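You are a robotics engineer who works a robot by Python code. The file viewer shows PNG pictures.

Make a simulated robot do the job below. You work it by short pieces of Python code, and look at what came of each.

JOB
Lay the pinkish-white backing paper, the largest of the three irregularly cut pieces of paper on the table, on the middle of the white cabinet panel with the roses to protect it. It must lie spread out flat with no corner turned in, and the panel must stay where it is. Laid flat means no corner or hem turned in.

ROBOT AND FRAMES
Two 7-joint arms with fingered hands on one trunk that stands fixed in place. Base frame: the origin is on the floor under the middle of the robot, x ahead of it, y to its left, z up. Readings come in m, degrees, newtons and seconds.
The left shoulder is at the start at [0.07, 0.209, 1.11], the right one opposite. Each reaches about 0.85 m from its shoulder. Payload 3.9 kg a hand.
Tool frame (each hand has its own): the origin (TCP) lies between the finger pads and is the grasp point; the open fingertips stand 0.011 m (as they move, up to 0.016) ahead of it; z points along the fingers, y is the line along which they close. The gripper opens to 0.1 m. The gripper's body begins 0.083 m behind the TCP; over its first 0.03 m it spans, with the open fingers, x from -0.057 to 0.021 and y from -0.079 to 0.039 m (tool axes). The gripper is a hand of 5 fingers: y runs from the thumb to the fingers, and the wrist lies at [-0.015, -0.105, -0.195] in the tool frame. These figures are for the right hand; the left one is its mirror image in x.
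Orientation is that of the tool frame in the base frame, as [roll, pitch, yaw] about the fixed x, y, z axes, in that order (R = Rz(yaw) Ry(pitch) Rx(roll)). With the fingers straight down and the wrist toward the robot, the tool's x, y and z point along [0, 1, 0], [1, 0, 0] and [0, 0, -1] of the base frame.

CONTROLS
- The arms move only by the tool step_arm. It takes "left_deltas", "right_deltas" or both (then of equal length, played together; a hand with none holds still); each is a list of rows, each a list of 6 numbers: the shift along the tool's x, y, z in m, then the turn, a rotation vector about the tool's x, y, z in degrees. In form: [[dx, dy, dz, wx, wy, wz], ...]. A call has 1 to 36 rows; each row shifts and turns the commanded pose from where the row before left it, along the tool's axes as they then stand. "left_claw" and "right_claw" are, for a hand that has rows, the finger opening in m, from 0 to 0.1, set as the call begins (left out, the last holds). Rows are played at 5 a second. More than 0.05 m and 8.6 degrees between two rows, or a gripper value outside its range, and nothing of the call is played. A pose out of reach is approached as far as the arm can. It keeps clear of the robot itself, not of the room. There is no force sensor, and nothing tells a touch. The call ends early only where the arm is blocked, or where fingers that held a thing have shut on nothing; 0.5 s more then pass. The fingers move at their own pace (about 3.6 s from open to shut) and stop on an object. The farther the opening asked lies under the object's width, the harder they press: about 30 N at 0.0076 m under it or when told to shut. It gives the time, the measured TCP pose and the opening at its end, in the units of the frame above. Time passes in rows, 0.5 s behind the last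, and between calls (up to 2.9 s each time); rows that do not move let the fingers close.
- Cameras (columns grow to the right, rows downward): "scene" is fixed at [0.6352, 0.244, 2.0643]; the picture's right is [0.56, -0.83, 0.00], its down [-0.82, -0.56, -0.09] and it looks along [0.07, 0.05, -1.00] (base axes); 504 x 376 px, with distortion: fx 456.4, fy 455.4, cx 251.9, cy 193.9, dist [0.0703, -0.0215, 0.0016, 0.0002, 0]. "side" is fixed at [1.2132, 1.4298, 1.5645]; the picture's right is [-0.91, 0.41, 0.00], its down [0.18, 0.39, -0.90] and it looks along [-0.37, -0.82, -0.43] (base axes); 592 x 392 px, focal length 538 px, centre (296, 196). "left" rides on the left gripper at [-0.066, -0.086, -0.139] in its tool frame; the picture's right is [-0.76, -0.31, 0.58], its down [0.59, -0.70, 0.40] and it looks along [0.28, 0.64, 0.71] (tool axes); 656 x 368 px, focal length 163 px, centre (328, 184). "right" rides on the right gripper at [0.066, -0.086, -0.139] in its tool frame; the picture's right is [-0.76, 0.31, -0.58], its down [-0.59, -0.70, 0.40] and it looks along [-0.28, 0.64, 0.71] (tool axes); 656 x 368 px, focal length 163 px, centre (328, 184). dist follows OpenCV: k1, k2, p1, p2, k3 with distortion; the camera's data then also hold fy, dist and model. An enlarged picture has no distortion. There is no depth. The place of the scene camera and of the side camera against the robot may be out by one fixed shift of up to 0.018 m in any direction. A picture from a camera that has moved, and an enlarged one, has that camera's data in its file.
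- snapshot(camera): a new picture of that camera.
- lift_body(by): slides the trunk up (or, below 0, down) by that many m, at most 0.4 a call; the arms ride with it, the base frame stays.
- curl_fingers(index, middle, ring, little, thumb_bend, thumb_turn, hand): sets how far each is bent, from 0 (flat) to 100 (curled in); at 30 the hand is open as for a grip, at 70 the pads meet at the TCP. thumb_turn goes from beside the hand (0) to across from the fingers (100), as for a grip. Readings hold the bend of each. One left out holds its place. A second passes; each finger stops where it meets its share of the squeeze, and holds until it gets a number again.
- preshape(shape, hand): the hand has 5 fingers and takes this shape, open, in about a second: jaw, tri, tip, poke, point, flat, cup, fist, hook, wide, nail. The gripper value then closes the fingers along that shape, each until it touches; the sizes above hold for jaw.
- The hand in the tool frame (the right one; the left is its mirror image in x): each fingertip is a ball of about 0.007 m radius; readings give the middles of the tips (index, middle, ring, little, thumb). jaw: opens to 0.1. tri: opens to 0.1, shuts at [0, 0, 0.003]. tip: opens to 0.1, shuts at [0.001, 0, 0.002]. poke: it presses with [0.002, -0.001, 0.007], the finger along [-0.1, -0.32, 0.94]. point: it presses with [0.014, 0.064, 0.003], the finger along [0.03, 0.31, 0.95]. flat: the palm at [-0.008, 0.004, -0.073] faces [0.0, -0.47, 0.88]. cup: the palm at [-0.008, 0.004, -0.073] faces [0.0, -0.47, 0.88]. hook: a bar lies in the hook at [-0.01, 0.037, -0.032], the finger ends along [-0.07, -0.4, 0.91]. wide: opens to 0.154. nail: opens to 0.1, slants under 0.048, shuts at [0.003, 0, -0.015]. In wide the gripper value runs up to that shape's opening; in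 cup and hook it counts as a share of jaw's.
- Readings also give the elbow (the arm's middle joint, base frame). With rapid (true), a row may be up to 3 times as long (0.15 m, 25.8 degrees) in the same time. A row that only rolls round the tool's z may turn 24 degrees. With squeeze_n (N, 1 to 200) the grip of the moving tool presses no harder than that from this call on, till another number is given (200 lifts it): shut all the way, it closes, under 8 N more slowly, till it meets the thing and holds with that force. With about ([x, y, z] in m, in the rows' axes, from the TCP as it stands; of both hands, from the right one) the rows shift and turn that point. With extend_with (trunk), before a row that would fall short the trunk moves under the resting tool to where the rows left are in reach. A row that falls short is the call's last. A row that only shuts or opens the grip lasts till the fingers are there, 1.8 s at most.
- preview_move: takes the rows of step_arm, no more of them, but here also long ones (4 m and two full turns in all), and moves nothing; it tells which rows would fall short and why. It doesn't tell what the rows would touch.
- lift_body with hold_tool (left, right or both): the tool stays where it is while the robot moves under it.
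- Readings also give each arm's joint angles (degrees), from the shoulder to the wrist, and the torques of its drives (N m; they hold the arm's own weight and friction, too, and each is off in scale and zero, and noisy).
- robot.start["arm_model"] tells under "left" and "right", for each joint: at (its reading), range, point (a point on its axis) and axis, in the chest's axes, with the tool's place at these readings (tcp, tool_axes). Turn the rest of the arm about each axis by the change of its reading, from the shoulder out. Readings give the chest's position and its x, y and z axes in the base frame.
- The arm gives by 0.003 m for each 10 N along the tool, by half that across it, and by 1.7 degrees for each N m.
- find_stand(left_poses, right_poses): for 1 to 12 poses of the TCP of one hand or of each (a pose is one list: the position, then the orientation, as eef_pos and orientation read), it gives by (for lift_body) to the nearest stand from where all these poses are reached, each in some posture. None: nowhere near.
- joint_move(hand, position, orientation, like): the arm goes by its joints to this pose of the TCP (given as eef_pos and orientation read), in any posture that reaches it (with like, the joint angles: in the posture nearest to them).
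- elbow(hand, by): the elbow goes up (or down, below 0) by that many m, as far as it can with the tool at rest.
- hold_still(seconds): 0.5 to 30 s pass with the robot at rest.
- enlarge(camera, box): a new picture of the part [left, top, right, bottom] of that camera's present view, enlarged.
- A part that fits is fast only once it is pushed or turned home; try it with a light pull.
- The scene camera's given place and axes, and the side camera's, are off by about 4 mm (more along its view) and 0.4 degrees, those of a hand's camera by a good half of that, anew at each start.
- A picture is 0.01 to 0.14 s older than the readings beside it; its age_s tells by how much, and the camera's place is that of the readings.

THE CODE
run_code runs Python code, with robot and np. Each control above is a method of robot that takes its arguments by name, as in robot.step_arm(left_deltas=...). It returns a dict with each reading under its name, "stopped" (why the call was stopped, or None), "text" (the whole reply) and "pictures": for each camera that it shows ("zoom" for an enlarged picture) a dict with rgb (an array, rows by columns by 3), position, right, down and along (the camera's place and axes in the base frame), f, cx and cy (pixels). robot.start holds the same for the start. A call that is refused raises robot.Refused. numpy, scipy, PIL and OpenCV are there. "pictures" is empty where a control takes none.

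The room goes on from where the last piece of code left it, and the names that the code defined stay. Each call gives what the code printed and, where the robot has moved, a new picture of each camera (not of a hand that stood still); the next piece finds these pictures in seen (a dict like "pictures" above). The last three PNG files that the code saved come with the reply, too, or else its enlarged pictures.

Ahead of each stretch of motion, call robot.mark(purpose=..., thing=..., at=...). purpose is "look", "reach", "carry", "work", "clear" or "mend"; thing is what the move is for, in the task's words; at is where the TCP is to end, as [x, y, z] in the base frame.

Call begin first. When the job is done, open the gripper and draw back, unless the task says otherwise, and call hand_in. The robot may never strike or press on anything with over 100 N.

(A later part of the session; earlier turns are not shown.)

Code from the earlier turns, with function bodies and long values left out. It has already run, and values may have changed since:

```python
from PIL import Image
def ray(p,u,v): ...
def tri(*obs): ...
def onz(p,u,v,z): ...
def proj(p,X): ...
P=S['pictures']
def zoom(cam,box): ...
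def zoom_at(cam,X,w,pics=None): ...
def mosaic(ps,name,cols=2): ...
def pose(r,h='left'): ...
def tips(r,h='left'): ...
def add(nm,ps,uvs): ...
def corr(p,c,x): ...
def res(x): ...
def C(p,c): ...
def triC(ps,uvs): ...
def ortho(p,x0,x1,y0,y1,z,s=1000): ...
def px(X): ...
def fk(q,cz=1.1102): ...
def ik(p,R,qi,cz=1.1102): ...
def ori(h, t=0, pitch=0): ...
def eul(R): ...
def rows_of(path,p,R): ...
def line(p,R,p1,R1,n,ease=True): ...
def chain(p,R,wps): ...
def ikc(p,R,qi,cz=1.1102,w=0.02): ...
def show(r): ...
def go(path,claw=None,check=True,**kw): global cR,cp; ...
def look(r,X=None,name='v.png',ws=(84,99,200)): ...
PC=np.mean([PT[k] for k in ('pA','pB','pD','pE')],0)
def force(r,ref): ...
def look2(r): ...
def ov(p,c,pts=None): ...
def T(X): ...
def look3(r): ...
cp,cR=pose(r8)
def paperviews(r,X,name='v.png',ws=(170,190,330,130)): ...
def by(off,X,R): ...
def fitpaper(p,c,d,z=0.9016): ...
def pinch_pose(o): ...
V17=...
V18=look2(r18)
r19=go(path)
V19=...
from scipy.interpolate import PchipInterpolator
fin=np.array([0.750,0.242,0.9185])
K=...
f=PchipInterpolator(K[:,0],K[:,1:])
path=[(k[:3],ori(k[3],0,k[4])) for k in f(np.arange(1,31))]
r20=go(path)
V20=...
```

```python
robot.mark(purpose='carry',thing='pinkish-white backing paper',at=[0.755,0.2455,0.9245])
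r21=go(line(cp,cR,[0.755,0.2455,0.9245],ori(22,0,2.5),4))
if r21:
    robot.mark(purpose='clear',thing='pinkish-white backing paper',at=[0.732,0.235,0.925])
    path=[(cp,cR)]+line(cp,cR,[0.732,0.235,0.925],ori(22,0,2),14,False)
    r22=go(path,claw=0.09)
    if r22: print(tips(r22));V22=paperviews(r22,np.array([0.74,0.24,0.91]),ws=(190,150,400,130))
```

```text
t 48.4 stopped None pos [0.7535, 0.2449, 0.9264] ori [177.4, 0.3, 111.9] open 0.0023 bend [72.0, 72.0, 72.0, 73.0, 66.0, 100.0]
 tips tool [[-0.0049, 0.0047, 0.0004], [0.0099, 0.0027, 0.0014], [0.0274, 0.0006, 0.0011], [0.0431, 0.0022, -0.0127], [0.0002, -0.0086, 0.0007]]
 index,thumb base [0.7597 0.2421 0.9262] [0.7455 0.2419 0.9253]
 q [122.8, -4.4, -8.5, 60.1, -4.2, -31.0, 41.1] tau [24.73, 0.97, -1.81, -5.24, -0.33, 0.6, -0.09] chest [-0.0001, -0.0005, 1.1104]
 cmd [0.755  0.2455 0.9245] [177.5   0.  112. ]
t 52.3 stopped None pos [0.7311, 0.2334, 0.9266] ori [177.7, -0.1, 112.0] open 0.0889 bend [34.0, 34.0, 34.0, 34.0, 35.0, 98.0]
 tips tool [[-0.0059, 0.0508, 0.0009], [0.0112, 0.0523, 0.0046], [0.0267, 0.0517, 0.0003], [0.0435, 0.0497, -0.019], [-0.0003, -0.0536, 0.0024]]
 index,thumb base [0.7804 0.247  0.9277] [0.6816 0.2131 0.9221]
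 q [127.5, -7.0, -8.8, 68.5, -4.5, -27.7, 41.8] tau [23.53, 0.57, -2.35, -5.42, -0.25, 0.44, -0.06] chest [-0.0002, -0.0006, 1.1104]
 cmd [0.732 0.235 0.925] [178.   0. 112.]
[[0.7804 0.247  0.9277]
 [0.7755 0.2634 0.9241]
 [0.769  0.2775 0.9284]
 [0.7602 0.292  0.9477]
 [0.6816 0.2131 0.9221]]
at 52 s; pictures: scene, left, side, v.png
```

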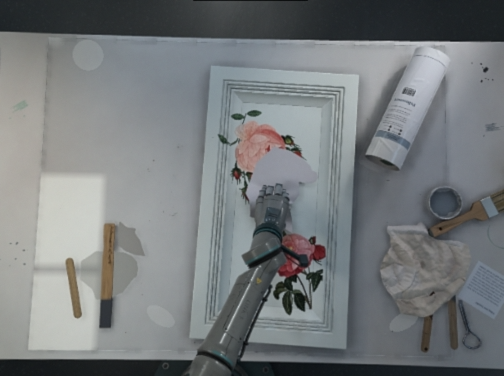

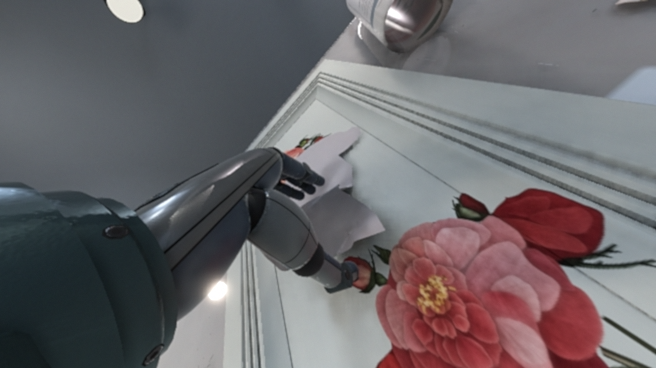

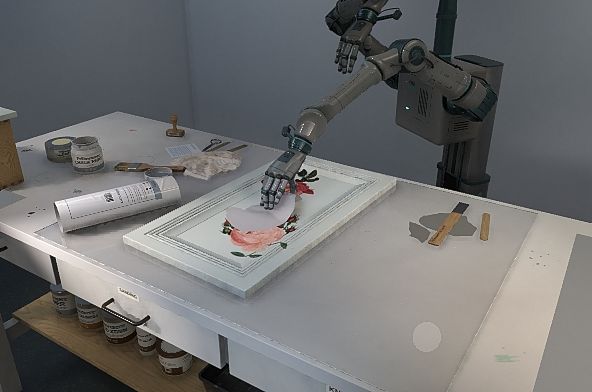

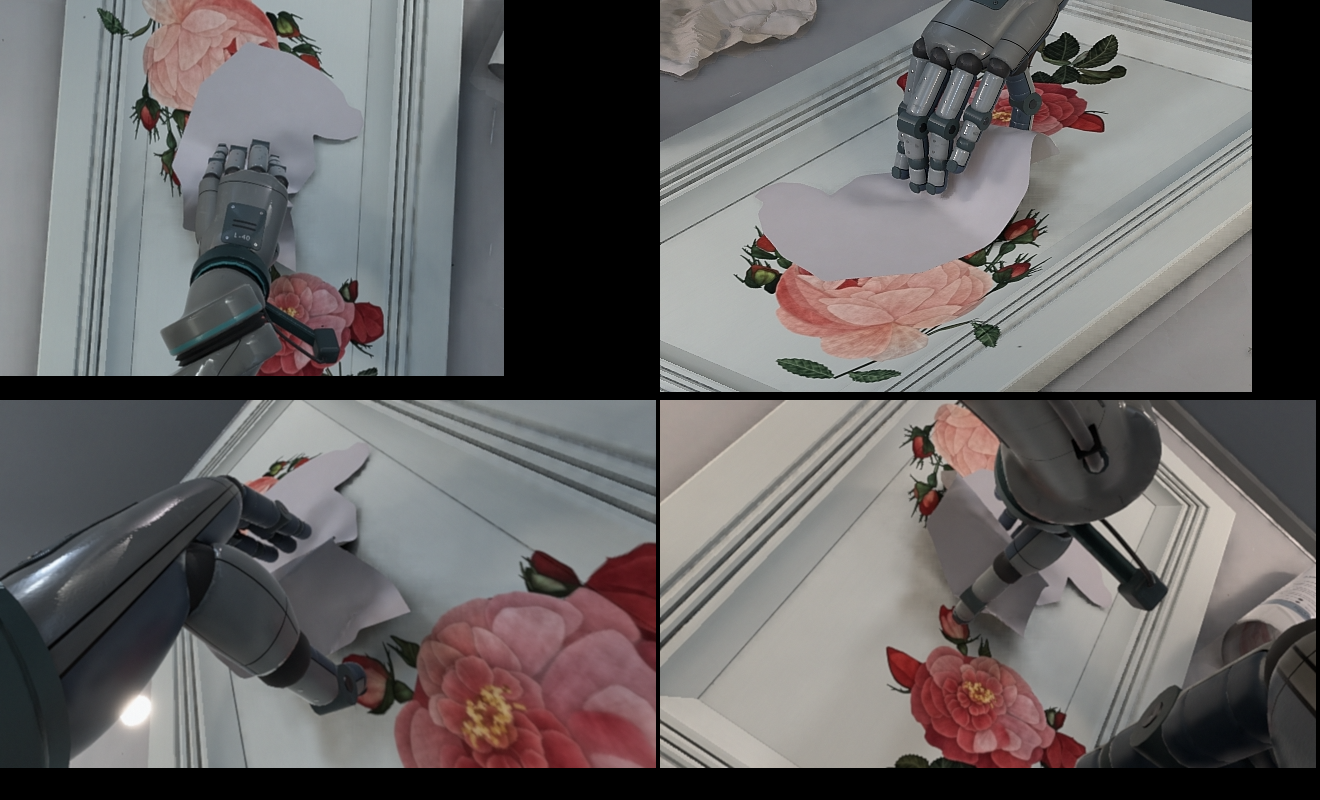

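```python
pics=dict(P);pics['left']=robot.snapshot(camera='left')['pictures']['left']
X=np.array([0.74,0.24,0.92])
W22=[zoom_at('scene',X+[0.02,0.01,0],130),zoom_at('side',X+[0,0.04,0],70),zoom('left',[260,160,420,270]),zoom_at('right',X,70)]
mosaic(W22,'v.png')
fitpaper(V22[1],'side',{10:(95,196),5:(175,279),14:(169,195)},0.909)
```

```text
rot 6.792629147040409 centre [0.765  0.2597] resid [0.0014 0.0017 0.0026]
at 52 s; pictures: v.png
```

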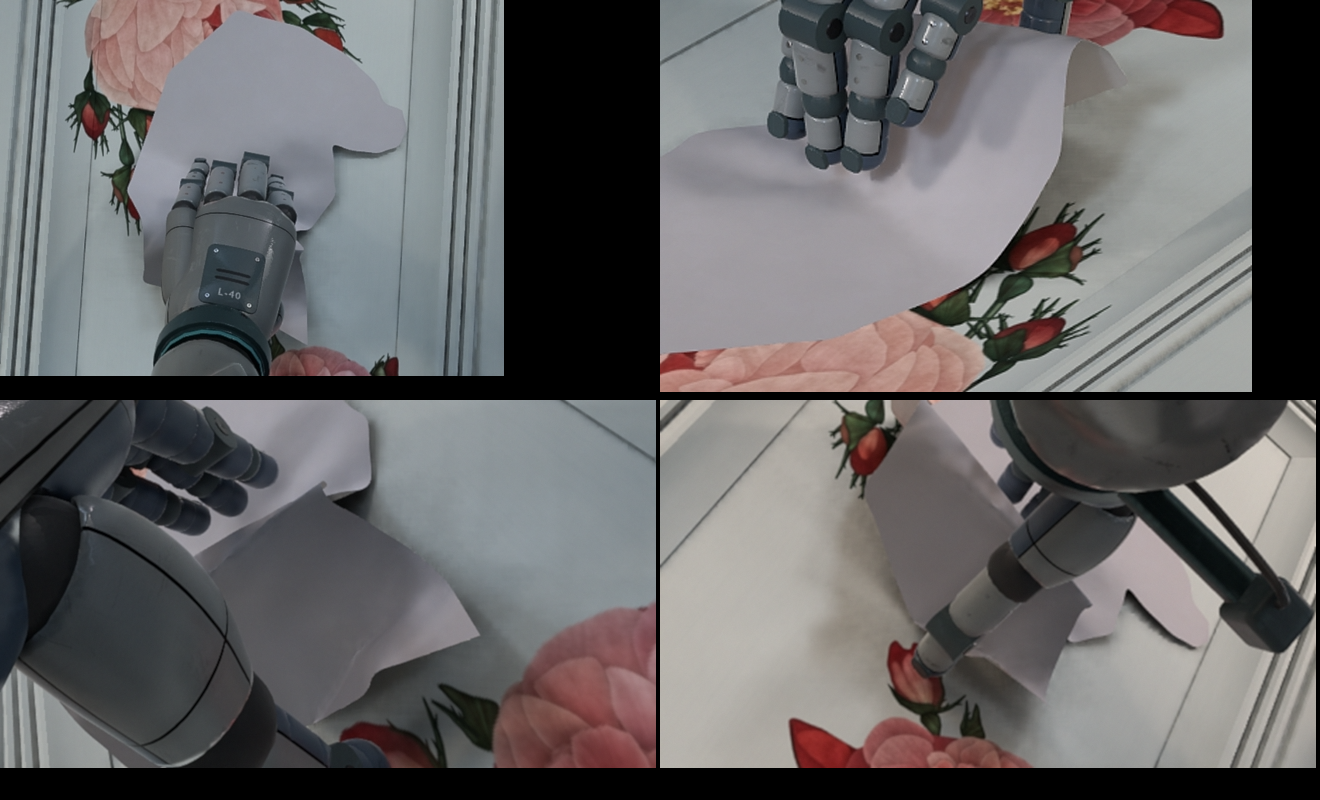

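```python
for nm,uv in [('tip',[None,None,(480,237),(385,300)]),('ridgeR',[(303,250),None,(325,83),(432,205)]),('k4',[None,(468,82),None,(206,88)]),('ridgeL',[(144,276),(425,40),None,None]),('nose',[(403,110),None,None,(548,222)]),('valleyR',[None,None,(368,88),(410,242)]),('notch',[(333,146),None,None,(467,190)])]:
    print(nm,triC(W22,uv))
print(onz(C(W22[2],'left'),315,322,0.908),onz(C(W22[2],'left'),445,180,0.908),onz(C(W22[2],'left'),365,290,0.908))
```

```text
tip (array([0.7062, 0.1773, 0.9357]), [0.002735071185910399, 0.00273507118591039])
ridgeR (array([0.7536, 0.2103, 0.9439]), [0.00034498355592599755, 0.0010080564718886892, 0.0012166281080057877])
k4 (array([0.6813, 0.2837, 0.9368]), [0.000251231857831915, 0.0002512318578319064])
ridgeL (array([0.6885, 0.2812, 0.9516]), [0.006044594277772406, 0.006044594277772253])
nose (array([0.8702, 0.2067, 0.9075]), [0.0013367717974324643, 0.001336771797432518])
valleyR (array([0.7708, 0.2139, 0.9089]), [0.00025712632723837083, 0.00025712632723819346])
notch (array([0.8242, 0.2311, 0.9106]), [0.0007551112884331192, 0.0007551112884331829])
[0.6958 0.237  0.908 ] [0.7319 0.1906 0.908 ] [0.7035 0.2192 0.908 ]
at 52 s; pictures: none, as the robot has not moved
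```

```python
r23=robot.hold_still(seconds=2)
W23=[zoom_at('scene',X+[0.02,0.01,0],130),zoom_at('side',X+[0,0.04,0],70),zoom('left',[260,160,420,270]),zoom_at('right',X,70)]
mosaic(W23,'v.png');show(r23)
```

```text
t 54.3 stopped None pos [0.7312, 0.2334, 0.9265] ori [177.9, 0.0, 111.9] open 0.0889 bend [34.0, 34.0, 34.0, 34.0, 35.0, 98.0]
 tips tool [[-0.0059, 0.0508, 0.0009], [0.0112, 0.0523, 0.0046], [0.0267, 0.0517, 0.0003], [0.0435, 0.0497, -0.019], [-0.0003, -0.0536, 0.0024]]
 index,thumb base [0.7805 0.2469 0.9275] [0.6817 0.2132 0.9221]
 q [127.4, -7.0, -8.8, 68.5, -4.5, -27.8, 41.8] tau [23.35, 0.64, -2.29, -5.34, -0.26, 0.53, -0.07] chest [-0.0001, -0.0005, 1.1104]
at 54 s; pictures: scene, side, v.png
```

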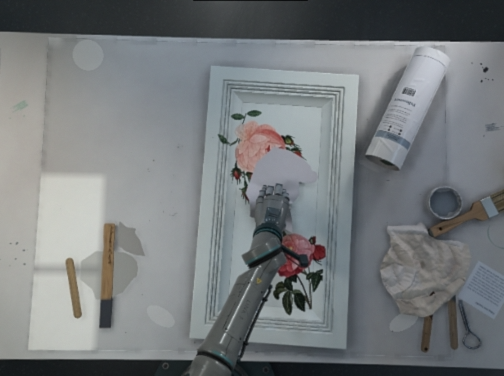

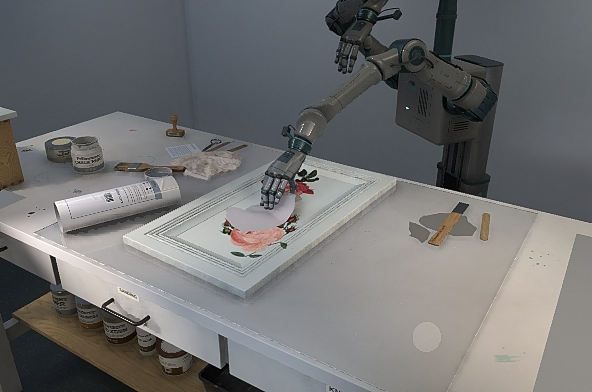

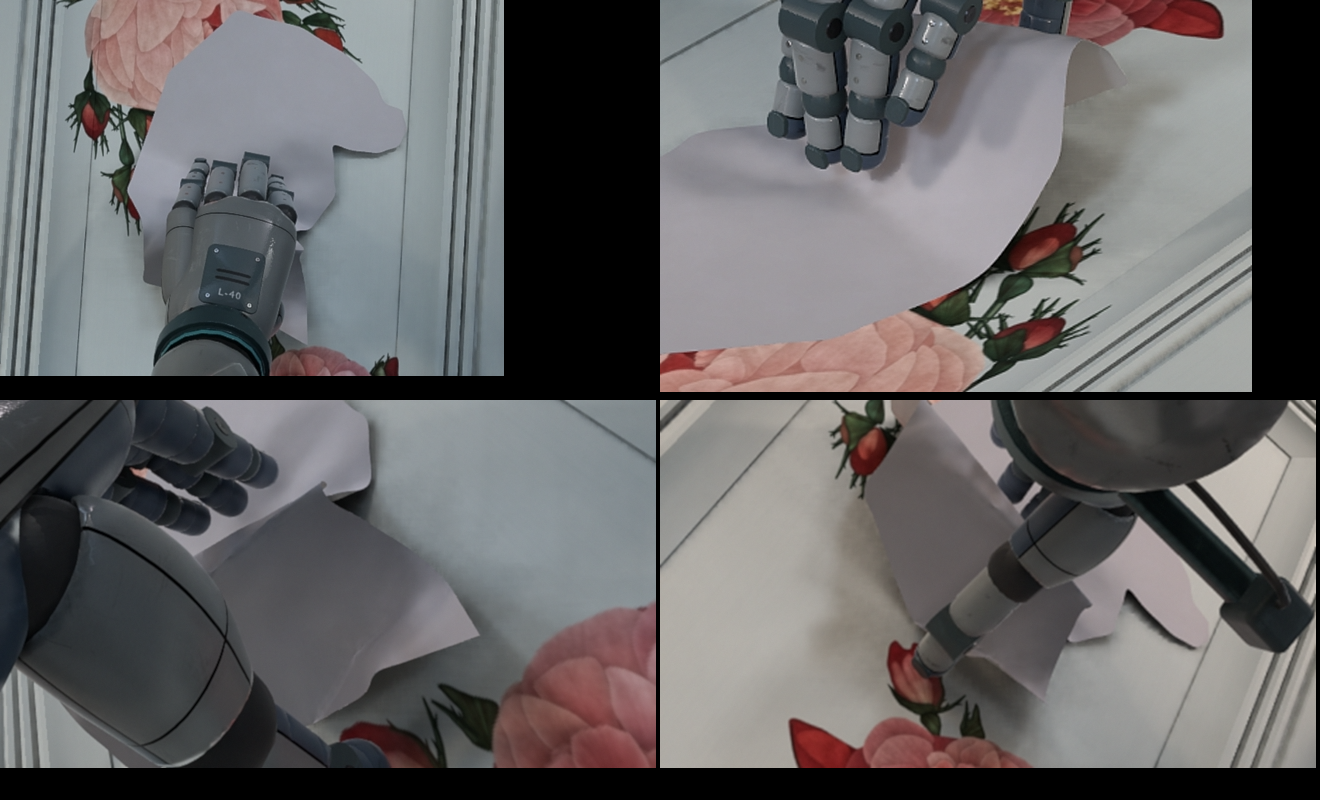

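```python
MID=np.array([0.0112,0.0523,0.0046]);m0=cp+cR@MID
def spline(off,K):
    K=np.array(K,float);f=PchipInterpolator(K[:,0],K[:,1:])
    return [by(off,k[:3],ori(*k[3:6])) for k in f(np.arange(1,int(K[-1,0])+1))]
path=spline(MID,[[0,*m0,22,0,2],[3,0.772,0.263,0.953,23,0,1],[6,0.745,0.254,0.970,26,0,0],[8,0.730,0.247,0.960,27,0,-1],[12,0.712,0.232,0.936,31,0,-2.5],[16,0.699,0.219,0.916,36,0,-3],[18,0.697,0.217,0.9095,37,0,-3],[20,0.697,0.217,0.9095,37,0,-3]])
robot.mark(purpose='work',thing='pinkish-white backing paper',at=path[-1][0].tolist())
r24=go(path)
def views(r,X=np.array([0.735,0.24,0.912])):
    return paperviews(r,X,ws=(170,130,330,110))
if r24: print(tips(r24));V24=views(r24)
```

```text
t 58.6 stopped None pos [0.6604, 0.1775, 0.919] ori [-177.1, 0.3, 126.7] open 0.0892 bend [34.0, 34.0, 34.0, 34.0, 35.0, 98.0]
 tips tool [[-0.0059, 0.0508, 0.0009], [0.0112, 0.0523, 0.0046], [0.0267, 0.0517, 0.0003], [0.0435, 0.0497, -0.019], [-0.0003, -0.0536, 0.0024]]
 index,thumb base [0.7046 0.203  0.9156] [0.6176 0.1452 0.9193]
 q [136.6, -15.7, -3.5, 82.6, -11.6, -36.2, 73.2] tau [19.78, 2.8, -2.62, -4.11, -0.27, 0.18, -0.06] chest [-0.0004, -0.0006, 1.1107]
 cmd [0.6622 0.1768 0.9168] [-177.    0.  127.]
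[[0.7046 0.203  0.9156]
 [0.6954 0.2175 0.9117]
 [0.6858 0.2297 0.9159]
 [0.6749 0.2427 0.9352]
 [0.6176 0.1452 0.9193]]
at 59 s; pictures: scene, left, side, v.png
```

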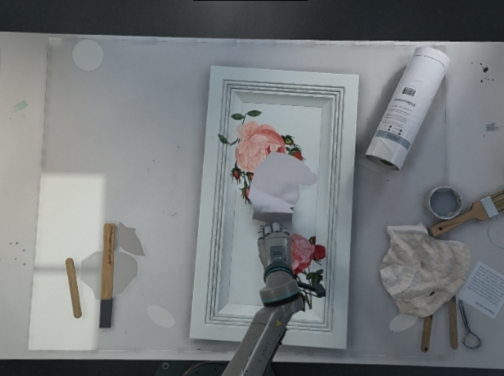

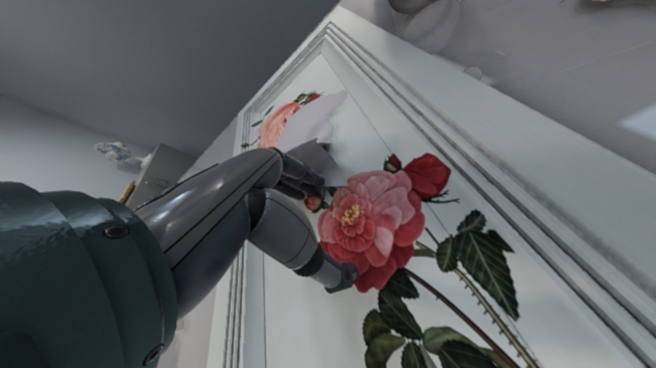

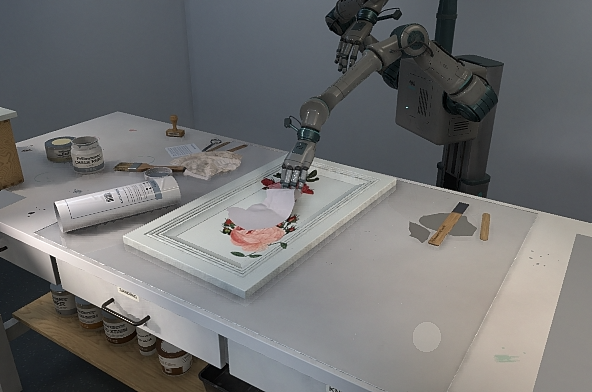

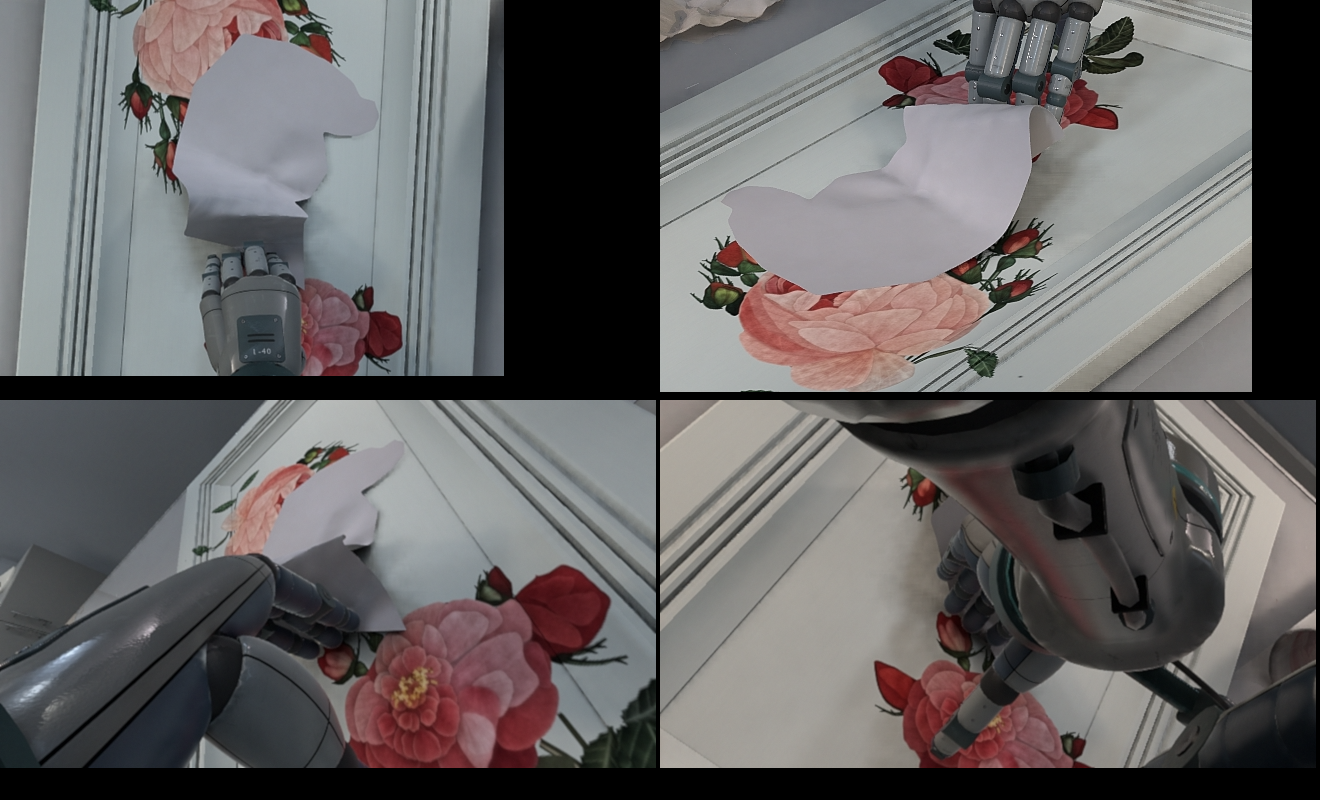

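```python
pics=dict(P);pics['left']=robot.snapshot(camera='left')['pictures']['left']
X=np.array([0.735,0.245,0.925])
W24=[zoom_at('scene',X,84),zoom_at('side',X+[0,0.02,0],70),zoom_at('left',X+[0,-0.02,0],110,pics),zoom_at('right',X,50)]
mosaic(W24,'v.png')
Image.fromarray(W24[0]['rgb']).resize((1008,752),Image.LANCZOS).save('w.png')
fitpaper(V24[1],'side',{10:(62,201),5:(156,294),14:(147,199)},0.908)
```

```text
rot 7.499381640846669 centre [0.7595 0.2552] resid [0.002  0.0009 0.0022]
at 59 s; pictures: v.png, w.png
```

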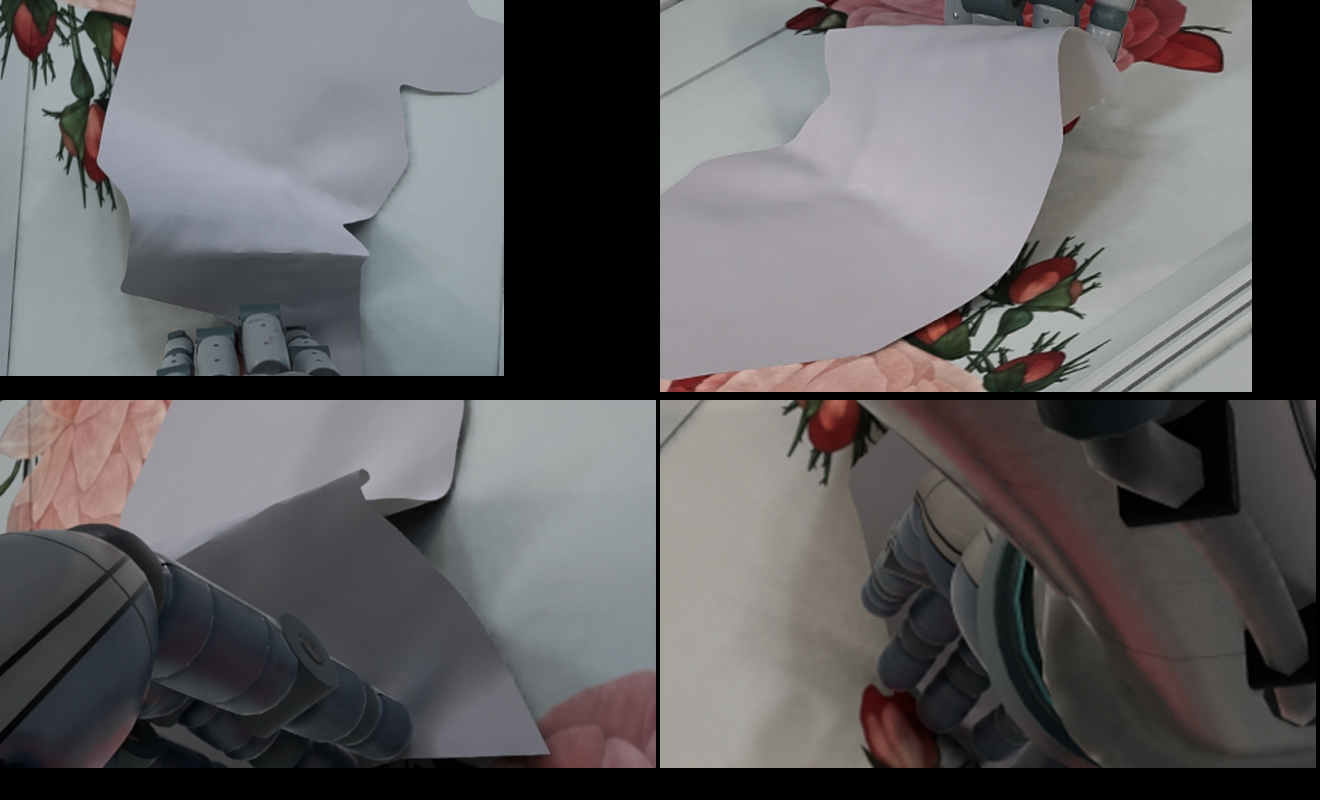

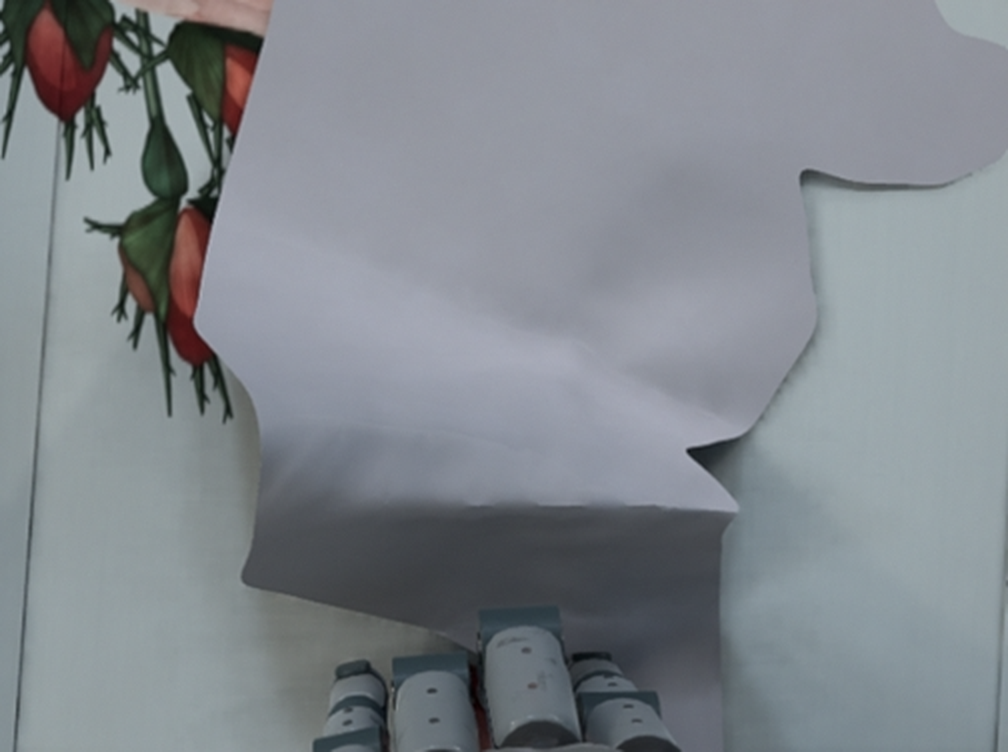

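```python
for nm,uv in [('ridgeR',[(368,256),(168,30),(366,72),None]),('ridgeL',[(129,250),(410,28),None,None]),('k4',[(121,290),(463,70),None,(190,75)]),('i3',[(97,160),(335,276),None,None])]:
    print(nm,triC(W24,uv))
robot.mark(purpose='mend',thing='pinkish-white backing paper',at=[0.655,0.190,0.955])
path=[(cp+[0,0,.008],cR),(cp+[-0.002,0,.024],ori(36,0,-1)),(cp+[-0.004,0.003,.040],ori(35,0,3)),(np.array([0.655,0.186,0.966]),ori(34,0,7)),(np.array([0.655,0.190,0.966]),ori(33,0,9))]
r25=go(path)
if r25:
    r26=robot.preshape(shape='flat',hand='left');show(r26);print(tips(r26))
    V26=paperviews(r26,np.array([0.68,0.2,0.98]),ws=(190,170,500,200))
```

```text
ridgeR (array([0.7481, 0.199 , 0.9429]), [0.00048561906972419713, 0.00024324913794895552, 0.0003258129903300991])
ridgeL (array([0.6962, 0.2797, 0.9681]), [0.0030984636265903, 0.0030984636265904467])
k4 (array([0.6783, 0.2748, 0.9469]), [0.0008290261220906519, 0.0015084289868742618, 0.0018550433872545308])
i3 (array([0.7289, 0.3118, 0.9043]), [0.009152676043420996, 0.009152676043421034])
t 60.8 stopped None pos [0.651, 0.1884, 0.9686] ori [171.3, 0.1, 122.8] open 0.0896 bend [34.0, 34.0, 34.0, 34.0, 35.0, 98.0]
 tips tool [[-0.0059, 0.0508, 0.0009], [0.0112, 0.0523, 0.0046], [0.0267, 0.0517, 0.0003], [0.0435, 0.0497, -0.019], [-0.0003, -0.0536, 0.0024]]
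 index,thumb base [0.6965 0.2107 0.9754] [0.6069 0.1596 0.9581]
 q [146.7, -8.0, 6.0, 94.7, -53.3, -34.6, 102.1] tau [18.45, 2.96, -1.59, -5.07, -0.64, -0.17, -0.06] chest [-0.0001, -0.0007, 1.1107]
 cmd [0.655 0.19  0.966] [171.   0. 123.]
t 61.7 stopped None pos [0.6511, 0.1884, 0.9685] ori [171.3, 0.1, 122.8] open 0.0 bend [2.0, 2.0, 5.0, 3.0, 70.0, 22.0]
 tips tool [[-0.0107, 0.0901, -0.0242], [0.0096, 0.1005, -0.0201], [0.0326, 0.0892, -0.0208], [0.0533, 0.07, -0.035], [-0.0476, 0.0513, -0.0432]]
 index,thumb base [0.7286 0.2257 1.0061] [0.714  0.1724 1.019 ]
 q [146.6, -7.9, 6.1, 94.6, -53.2, -34.6, 102.1] tau [19.4, 3.0, -1.59, -4.87, -0.71, -0.21, -0.01] chest [-0.0001, -0.0005, 1.1107]
[[0.7286 0.2257 1.0061]
 [0.7268 0.2487 1.0036]
 [0.7049 0.2619 1.0025]
 [0.6759 0.2679 1.0136]
 [0.714  0.1724 1.019 ]]
at 62 s; pictures: scene, left, side, v.png
```

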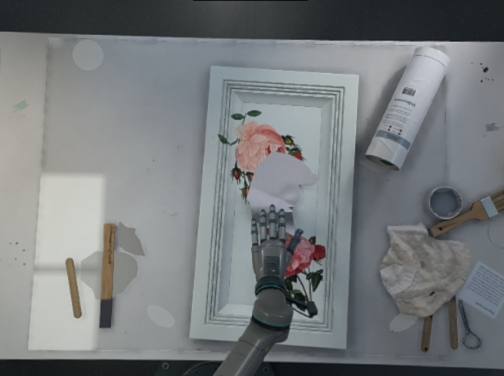

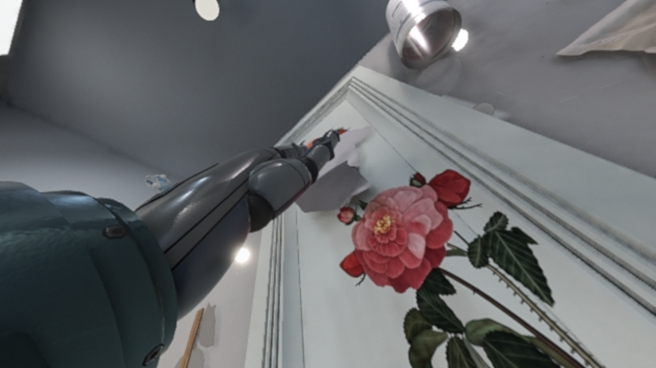

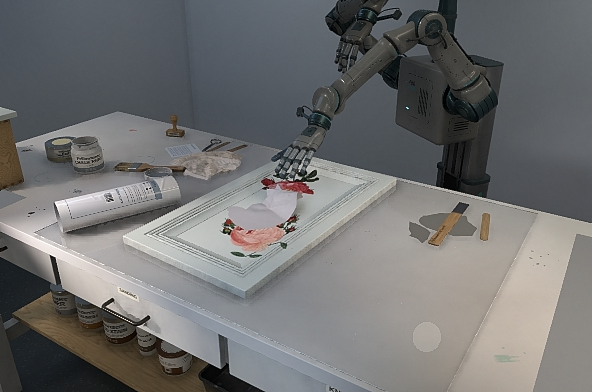

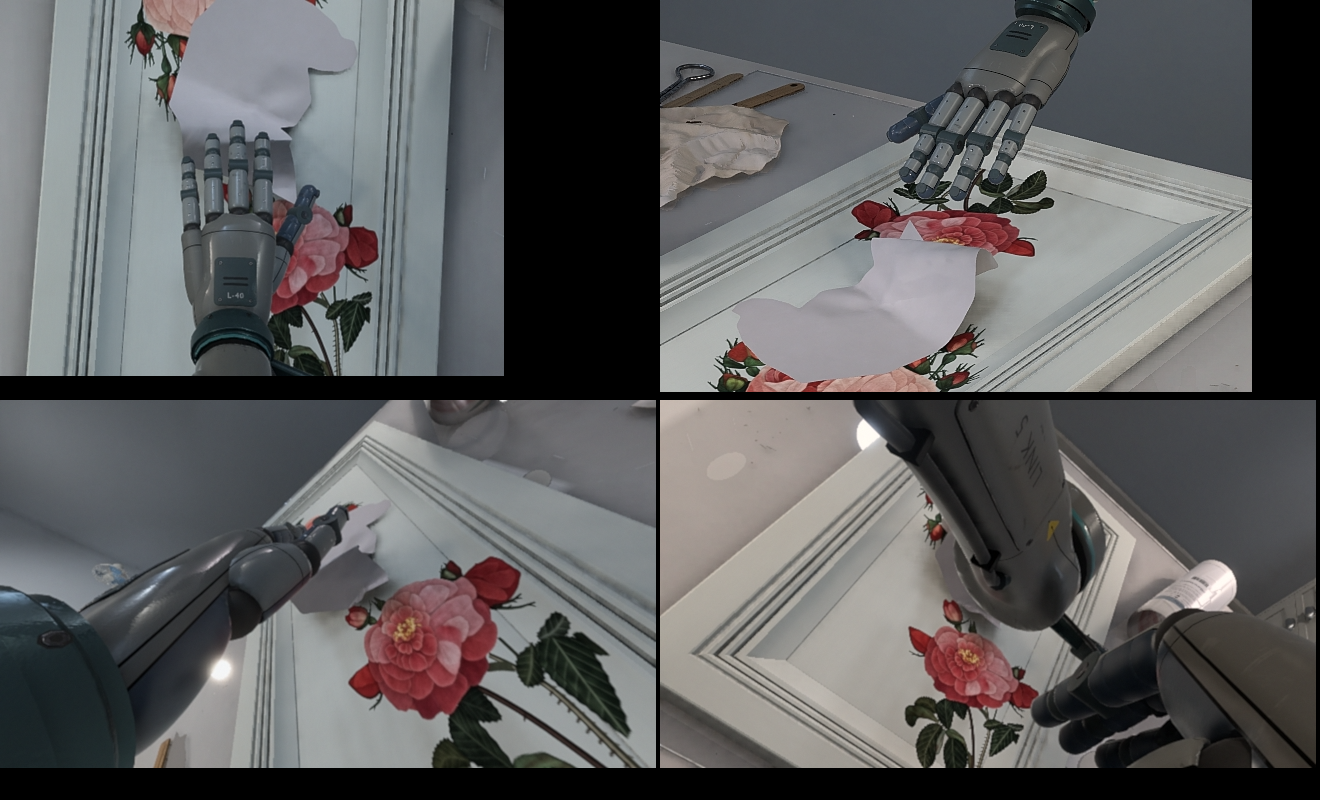

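```python
MID=np.array([0.0096,0.1005,-0.0205]);m0=cp+cR@MID;print(m0)
path=spline(MID,[[0,*m0,33,0,9],[4,0.740,0.250,0.966,33,0,11],[9,0.731,0.243,0.938,35,0,11],[14,0.719,0.233,0.917,38,0,11],[17,0.717,0.231,0.908,39,0,11],[19,0.717,0.231,0.908,39,0,11]])
robot.mark(purpose='mend',thing='pinkish-white backing paper',at=path[-1][0].tolist())
r27=go(path)
if r27: print(tips(r27));V27=views(r27)
```

```text
[0.7303 0.2504 1.002 ]
t 65.7 stopped None pos [0.6465, 0.1632, 0.8712] ori [168.9, 0.0, 128.7] open 0.0 bend [0.0, 0.0, 0.0, 0.0, 70.0, 0.0]
 tips tool [[-0.011, 0.0933, -0.0276], [0.0106, 0.1022, -0.0236], [0.0325, 0.0937, -0.0271], [0.0559, 0.0732, -0.0378], [-0.0415, 0.0556, -0.0449]]
 index,thumb base [0.7207 0.2085 0.9162] [0.7083 0.1595 0.926 ]
 q [132.8, -9.7, 11.2, 92.0, -71.2, -44.7, 133.1] tau [20.44, 2.89, -0.91, -3.88, -0.6, -0.57, -0.07] chest [-0.0001, -0.0004, 1.1103]
 cmd [0.6494 0.1639 0.8687] [169.   0. 129.]
[[0.7207 0.2085 0.9162]
 [0.7146 0.2313 0.914 ]
 [0.6939 0.2428 0.9158]
 [0.6619 0.2472 0.9224]
 [0.7083 0.1595 0.926 ]]
at 66 s; pictures: scene, left, side, v.png
```

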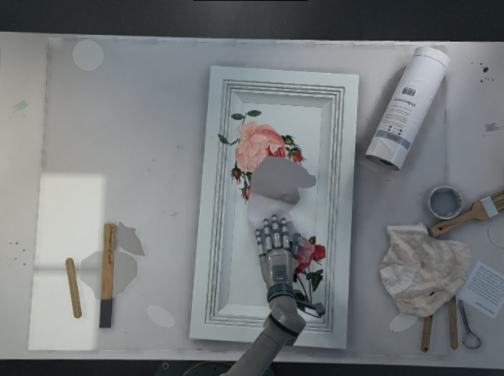

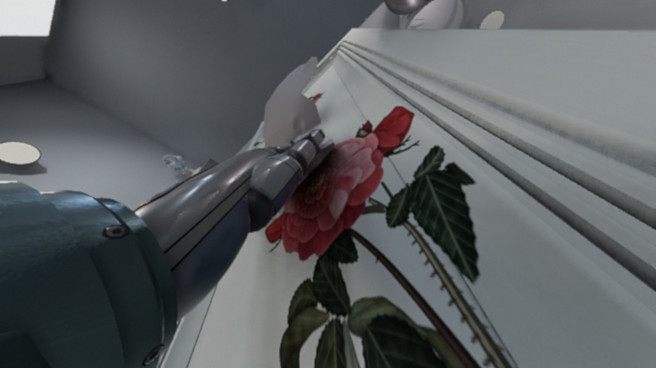

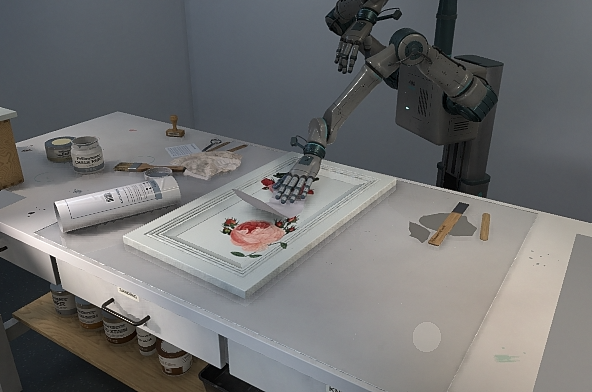

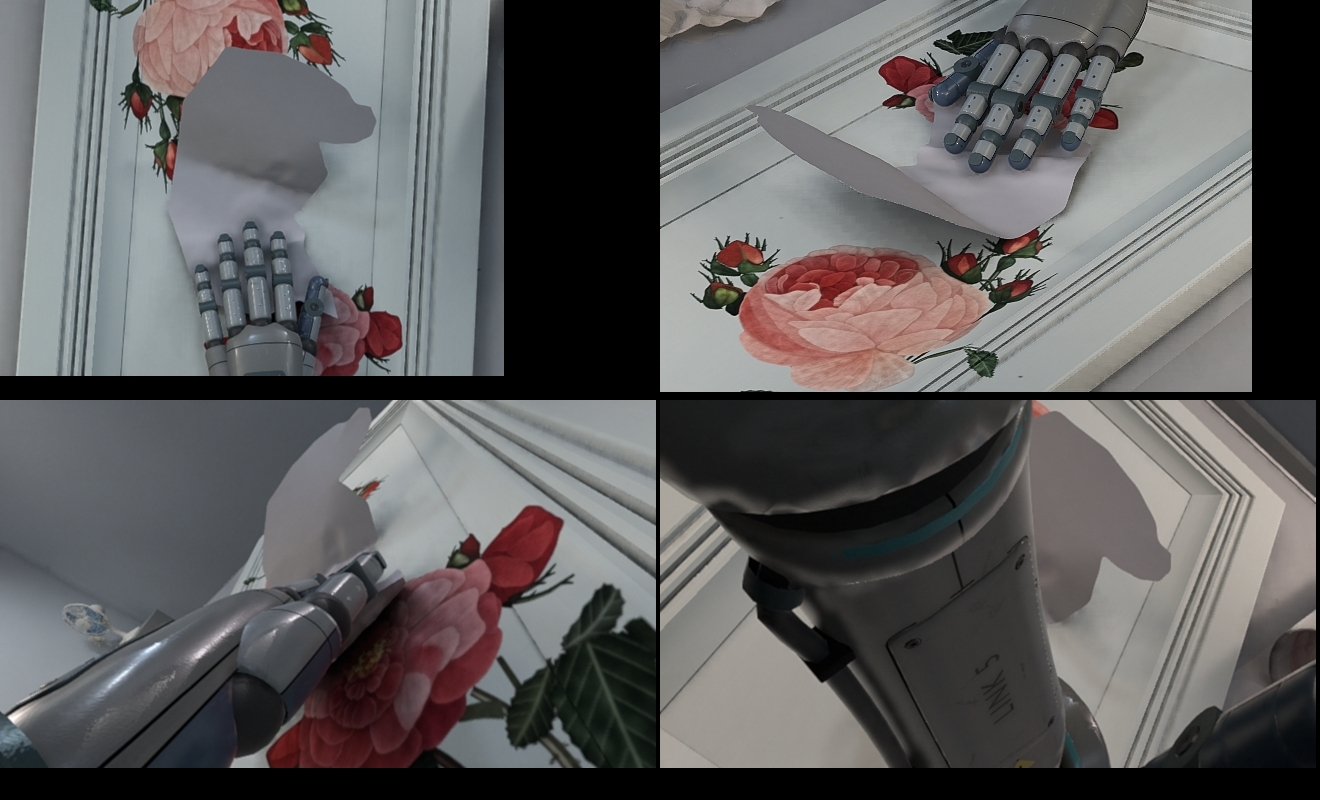

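```python
MID=np.array([0.0106,0.1022,-0.0236]);m0=cp+cR@MID;print(m0)
path=spline(MID,[[0,*m0,39,0,11],[3,m0[0],m0[1],0.9065,39,0,15],[6,m0[0],m0[1],0.9065,39,0,15]])
robot.mark(purpose='mend',thing='pinkish-white backing paper',at=path[-1][0].tolist())
r28=go(path)
if r28:
    print(tips(r28));force(r28,r27);V28=paperviews(r28,np.array([0.735,0.24,0.912]),name='u.png',ws=(170,130,330,110))
    m0=cp+cR@MID
    path=spline(MID,[[0,*m0,39,0,15],[3,m0[0],m0[1],0.930,39,0,15],[6,m0[0]+.003,m0[1]+.002,0.962,38,0,15],[8,m0[0]+.012,m0[1]+.008,0.972,37,0,15]])
    r29=go(path)
    if r29: V29=views(r29)
```

```text
[0.7172 0.2325 0.9114]
t 67.8 stopped None pos [0.6498, 0.1643, 0.8615] ori [164.5, 0.2, 128.7] open 0.0 bend [0.0, 0.0, 0.0, 0.0, 70.0, 0.0]
 tips tool [[-0.011, 0.0933, -0.0276], [0.0111, 0.1034, -0.0234], [0.0332, 0.0946, -0.028], [0.0559, 0.0732, -0.0378], [-0.0402, 0.0549, -0.044]]
 index,thumb base [0.721  0.2075 0.9131] [0.7069 0.1588 0.9187]
 q [130.6, -11.4, 10.8, 92.3, -78.0, -47.4, 142.6] tau [16.7, 3.78, -0.42, -3.01, -0.08, -0.08, -0.11] chest [-0.0006, -0.0007, 1.1106]
 cmd [0.6519 0.1659 0.8573] [165.   0. 129.]
[[0.721  0.2075 0.9131]
 [0.7156 0.2315 0.9116]
 [0.6942 0.2427 0.9136]
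 [0.6619 0.2459 0.9173]
 [0.7069 0.1588 0.9187]]
 dtau [-3.74  0.89  0.49  0.87  0.52  0.49 -0.04] Jz [ 0.5801  0.0287 -0.082  -0.3297 -0.0713 -0.0943  0.012 ] Fz 5.47236548985485
t 69.8 stopped None pos [0.6598, 0.1779, 0.9239] ori [165.3, 0.2, 126.8] open 0.0 bend [0.0, 0.0, 0.0, 0.0, 70.0, 0.0]
 tips tool [[-0.011, 0.0933, -0.0276], [0.0107, 0.1017, -0.0218], [0.0332, 0.0946, -0.028], [0.0559, 0.0732, -0.0378], [-0.0402, 0.0549, -0.044]]
 index,thumb base [0.7329 0.2191 0.9743] [0.7173 0.171  0.9805]
 q [138.2, -5.3, 13.2, 93.4, -74.2, -47.6, 130.5] tau [20.5, 2.94, -0.52, -4.32, -0.88, -0.59, -0.02] chest [-0.0011, 0.0001, 1.1096]
 cmd [0.6616 0.1763 0.9228] [165.   0. 127.]
at 70 s; pictures: scene, left, side, u.png, v.png
```

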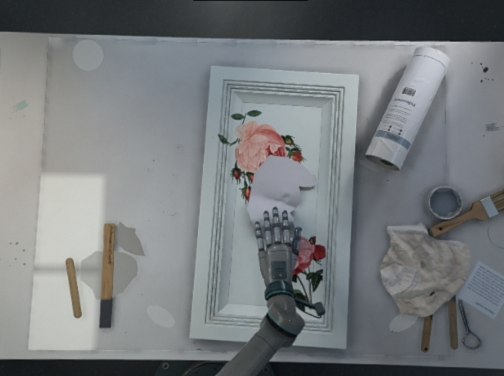

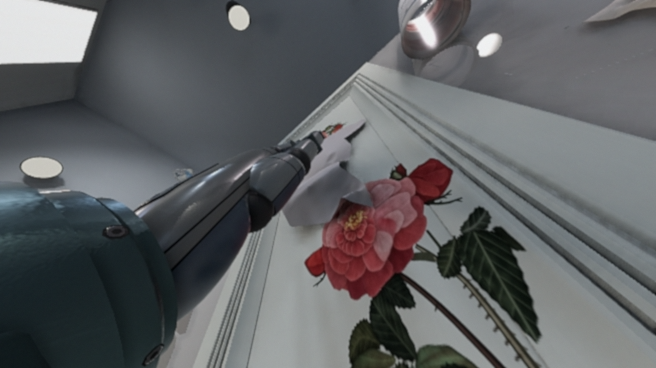

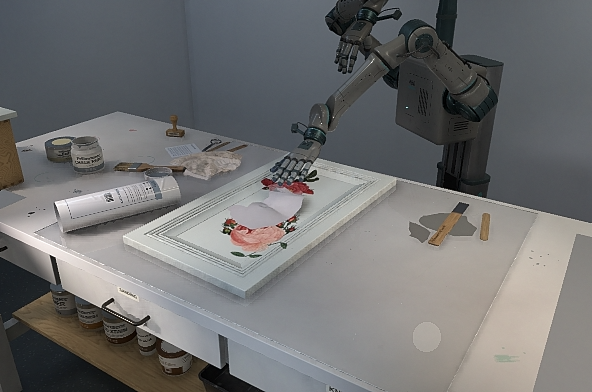

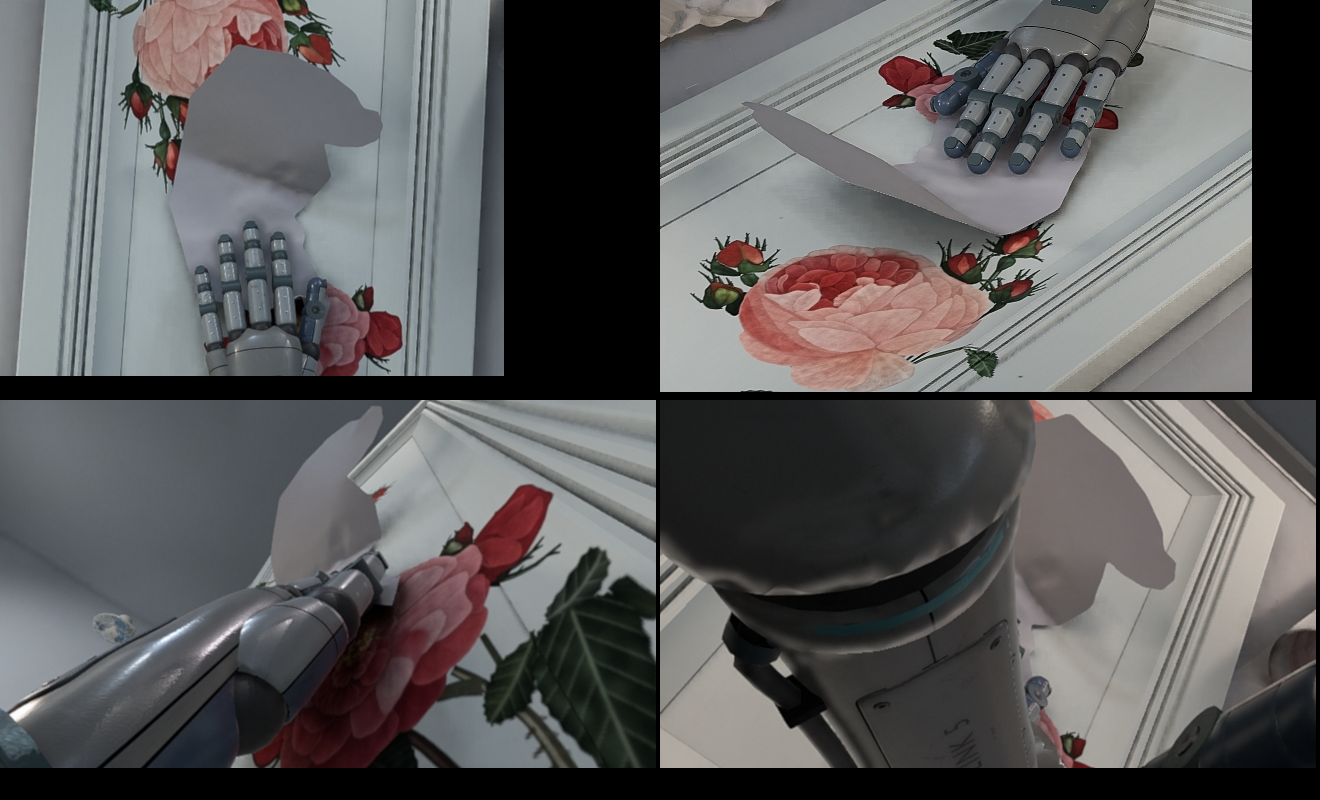

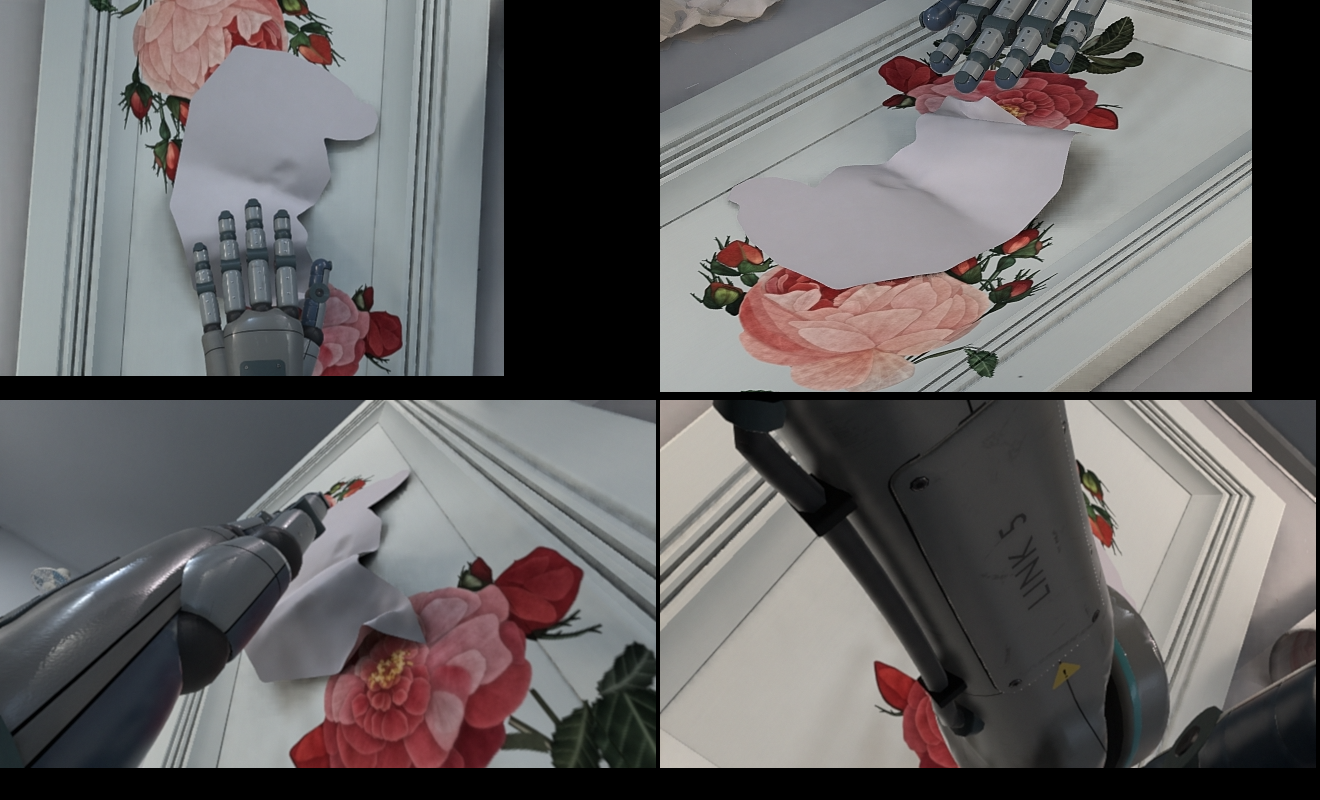

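```python
pics=dict(P);pics['left']=robot.snapshot(camera='left')['pictures']['left']
X=np.array([0.70,0.21,0.925])
W29=[zoom_at('scene',X+[0.02,0.01,0],100),zoom_at('side',X+[0,0.02,0],60),zoom_at('left',X+[-0.01,0.0,0],130,pics),zoom_at('left',[0.78,0.23,0.91],110,pics)]
mosaic(W29,'v.png')
```

```text
at 70 s; pictures: v.png
```

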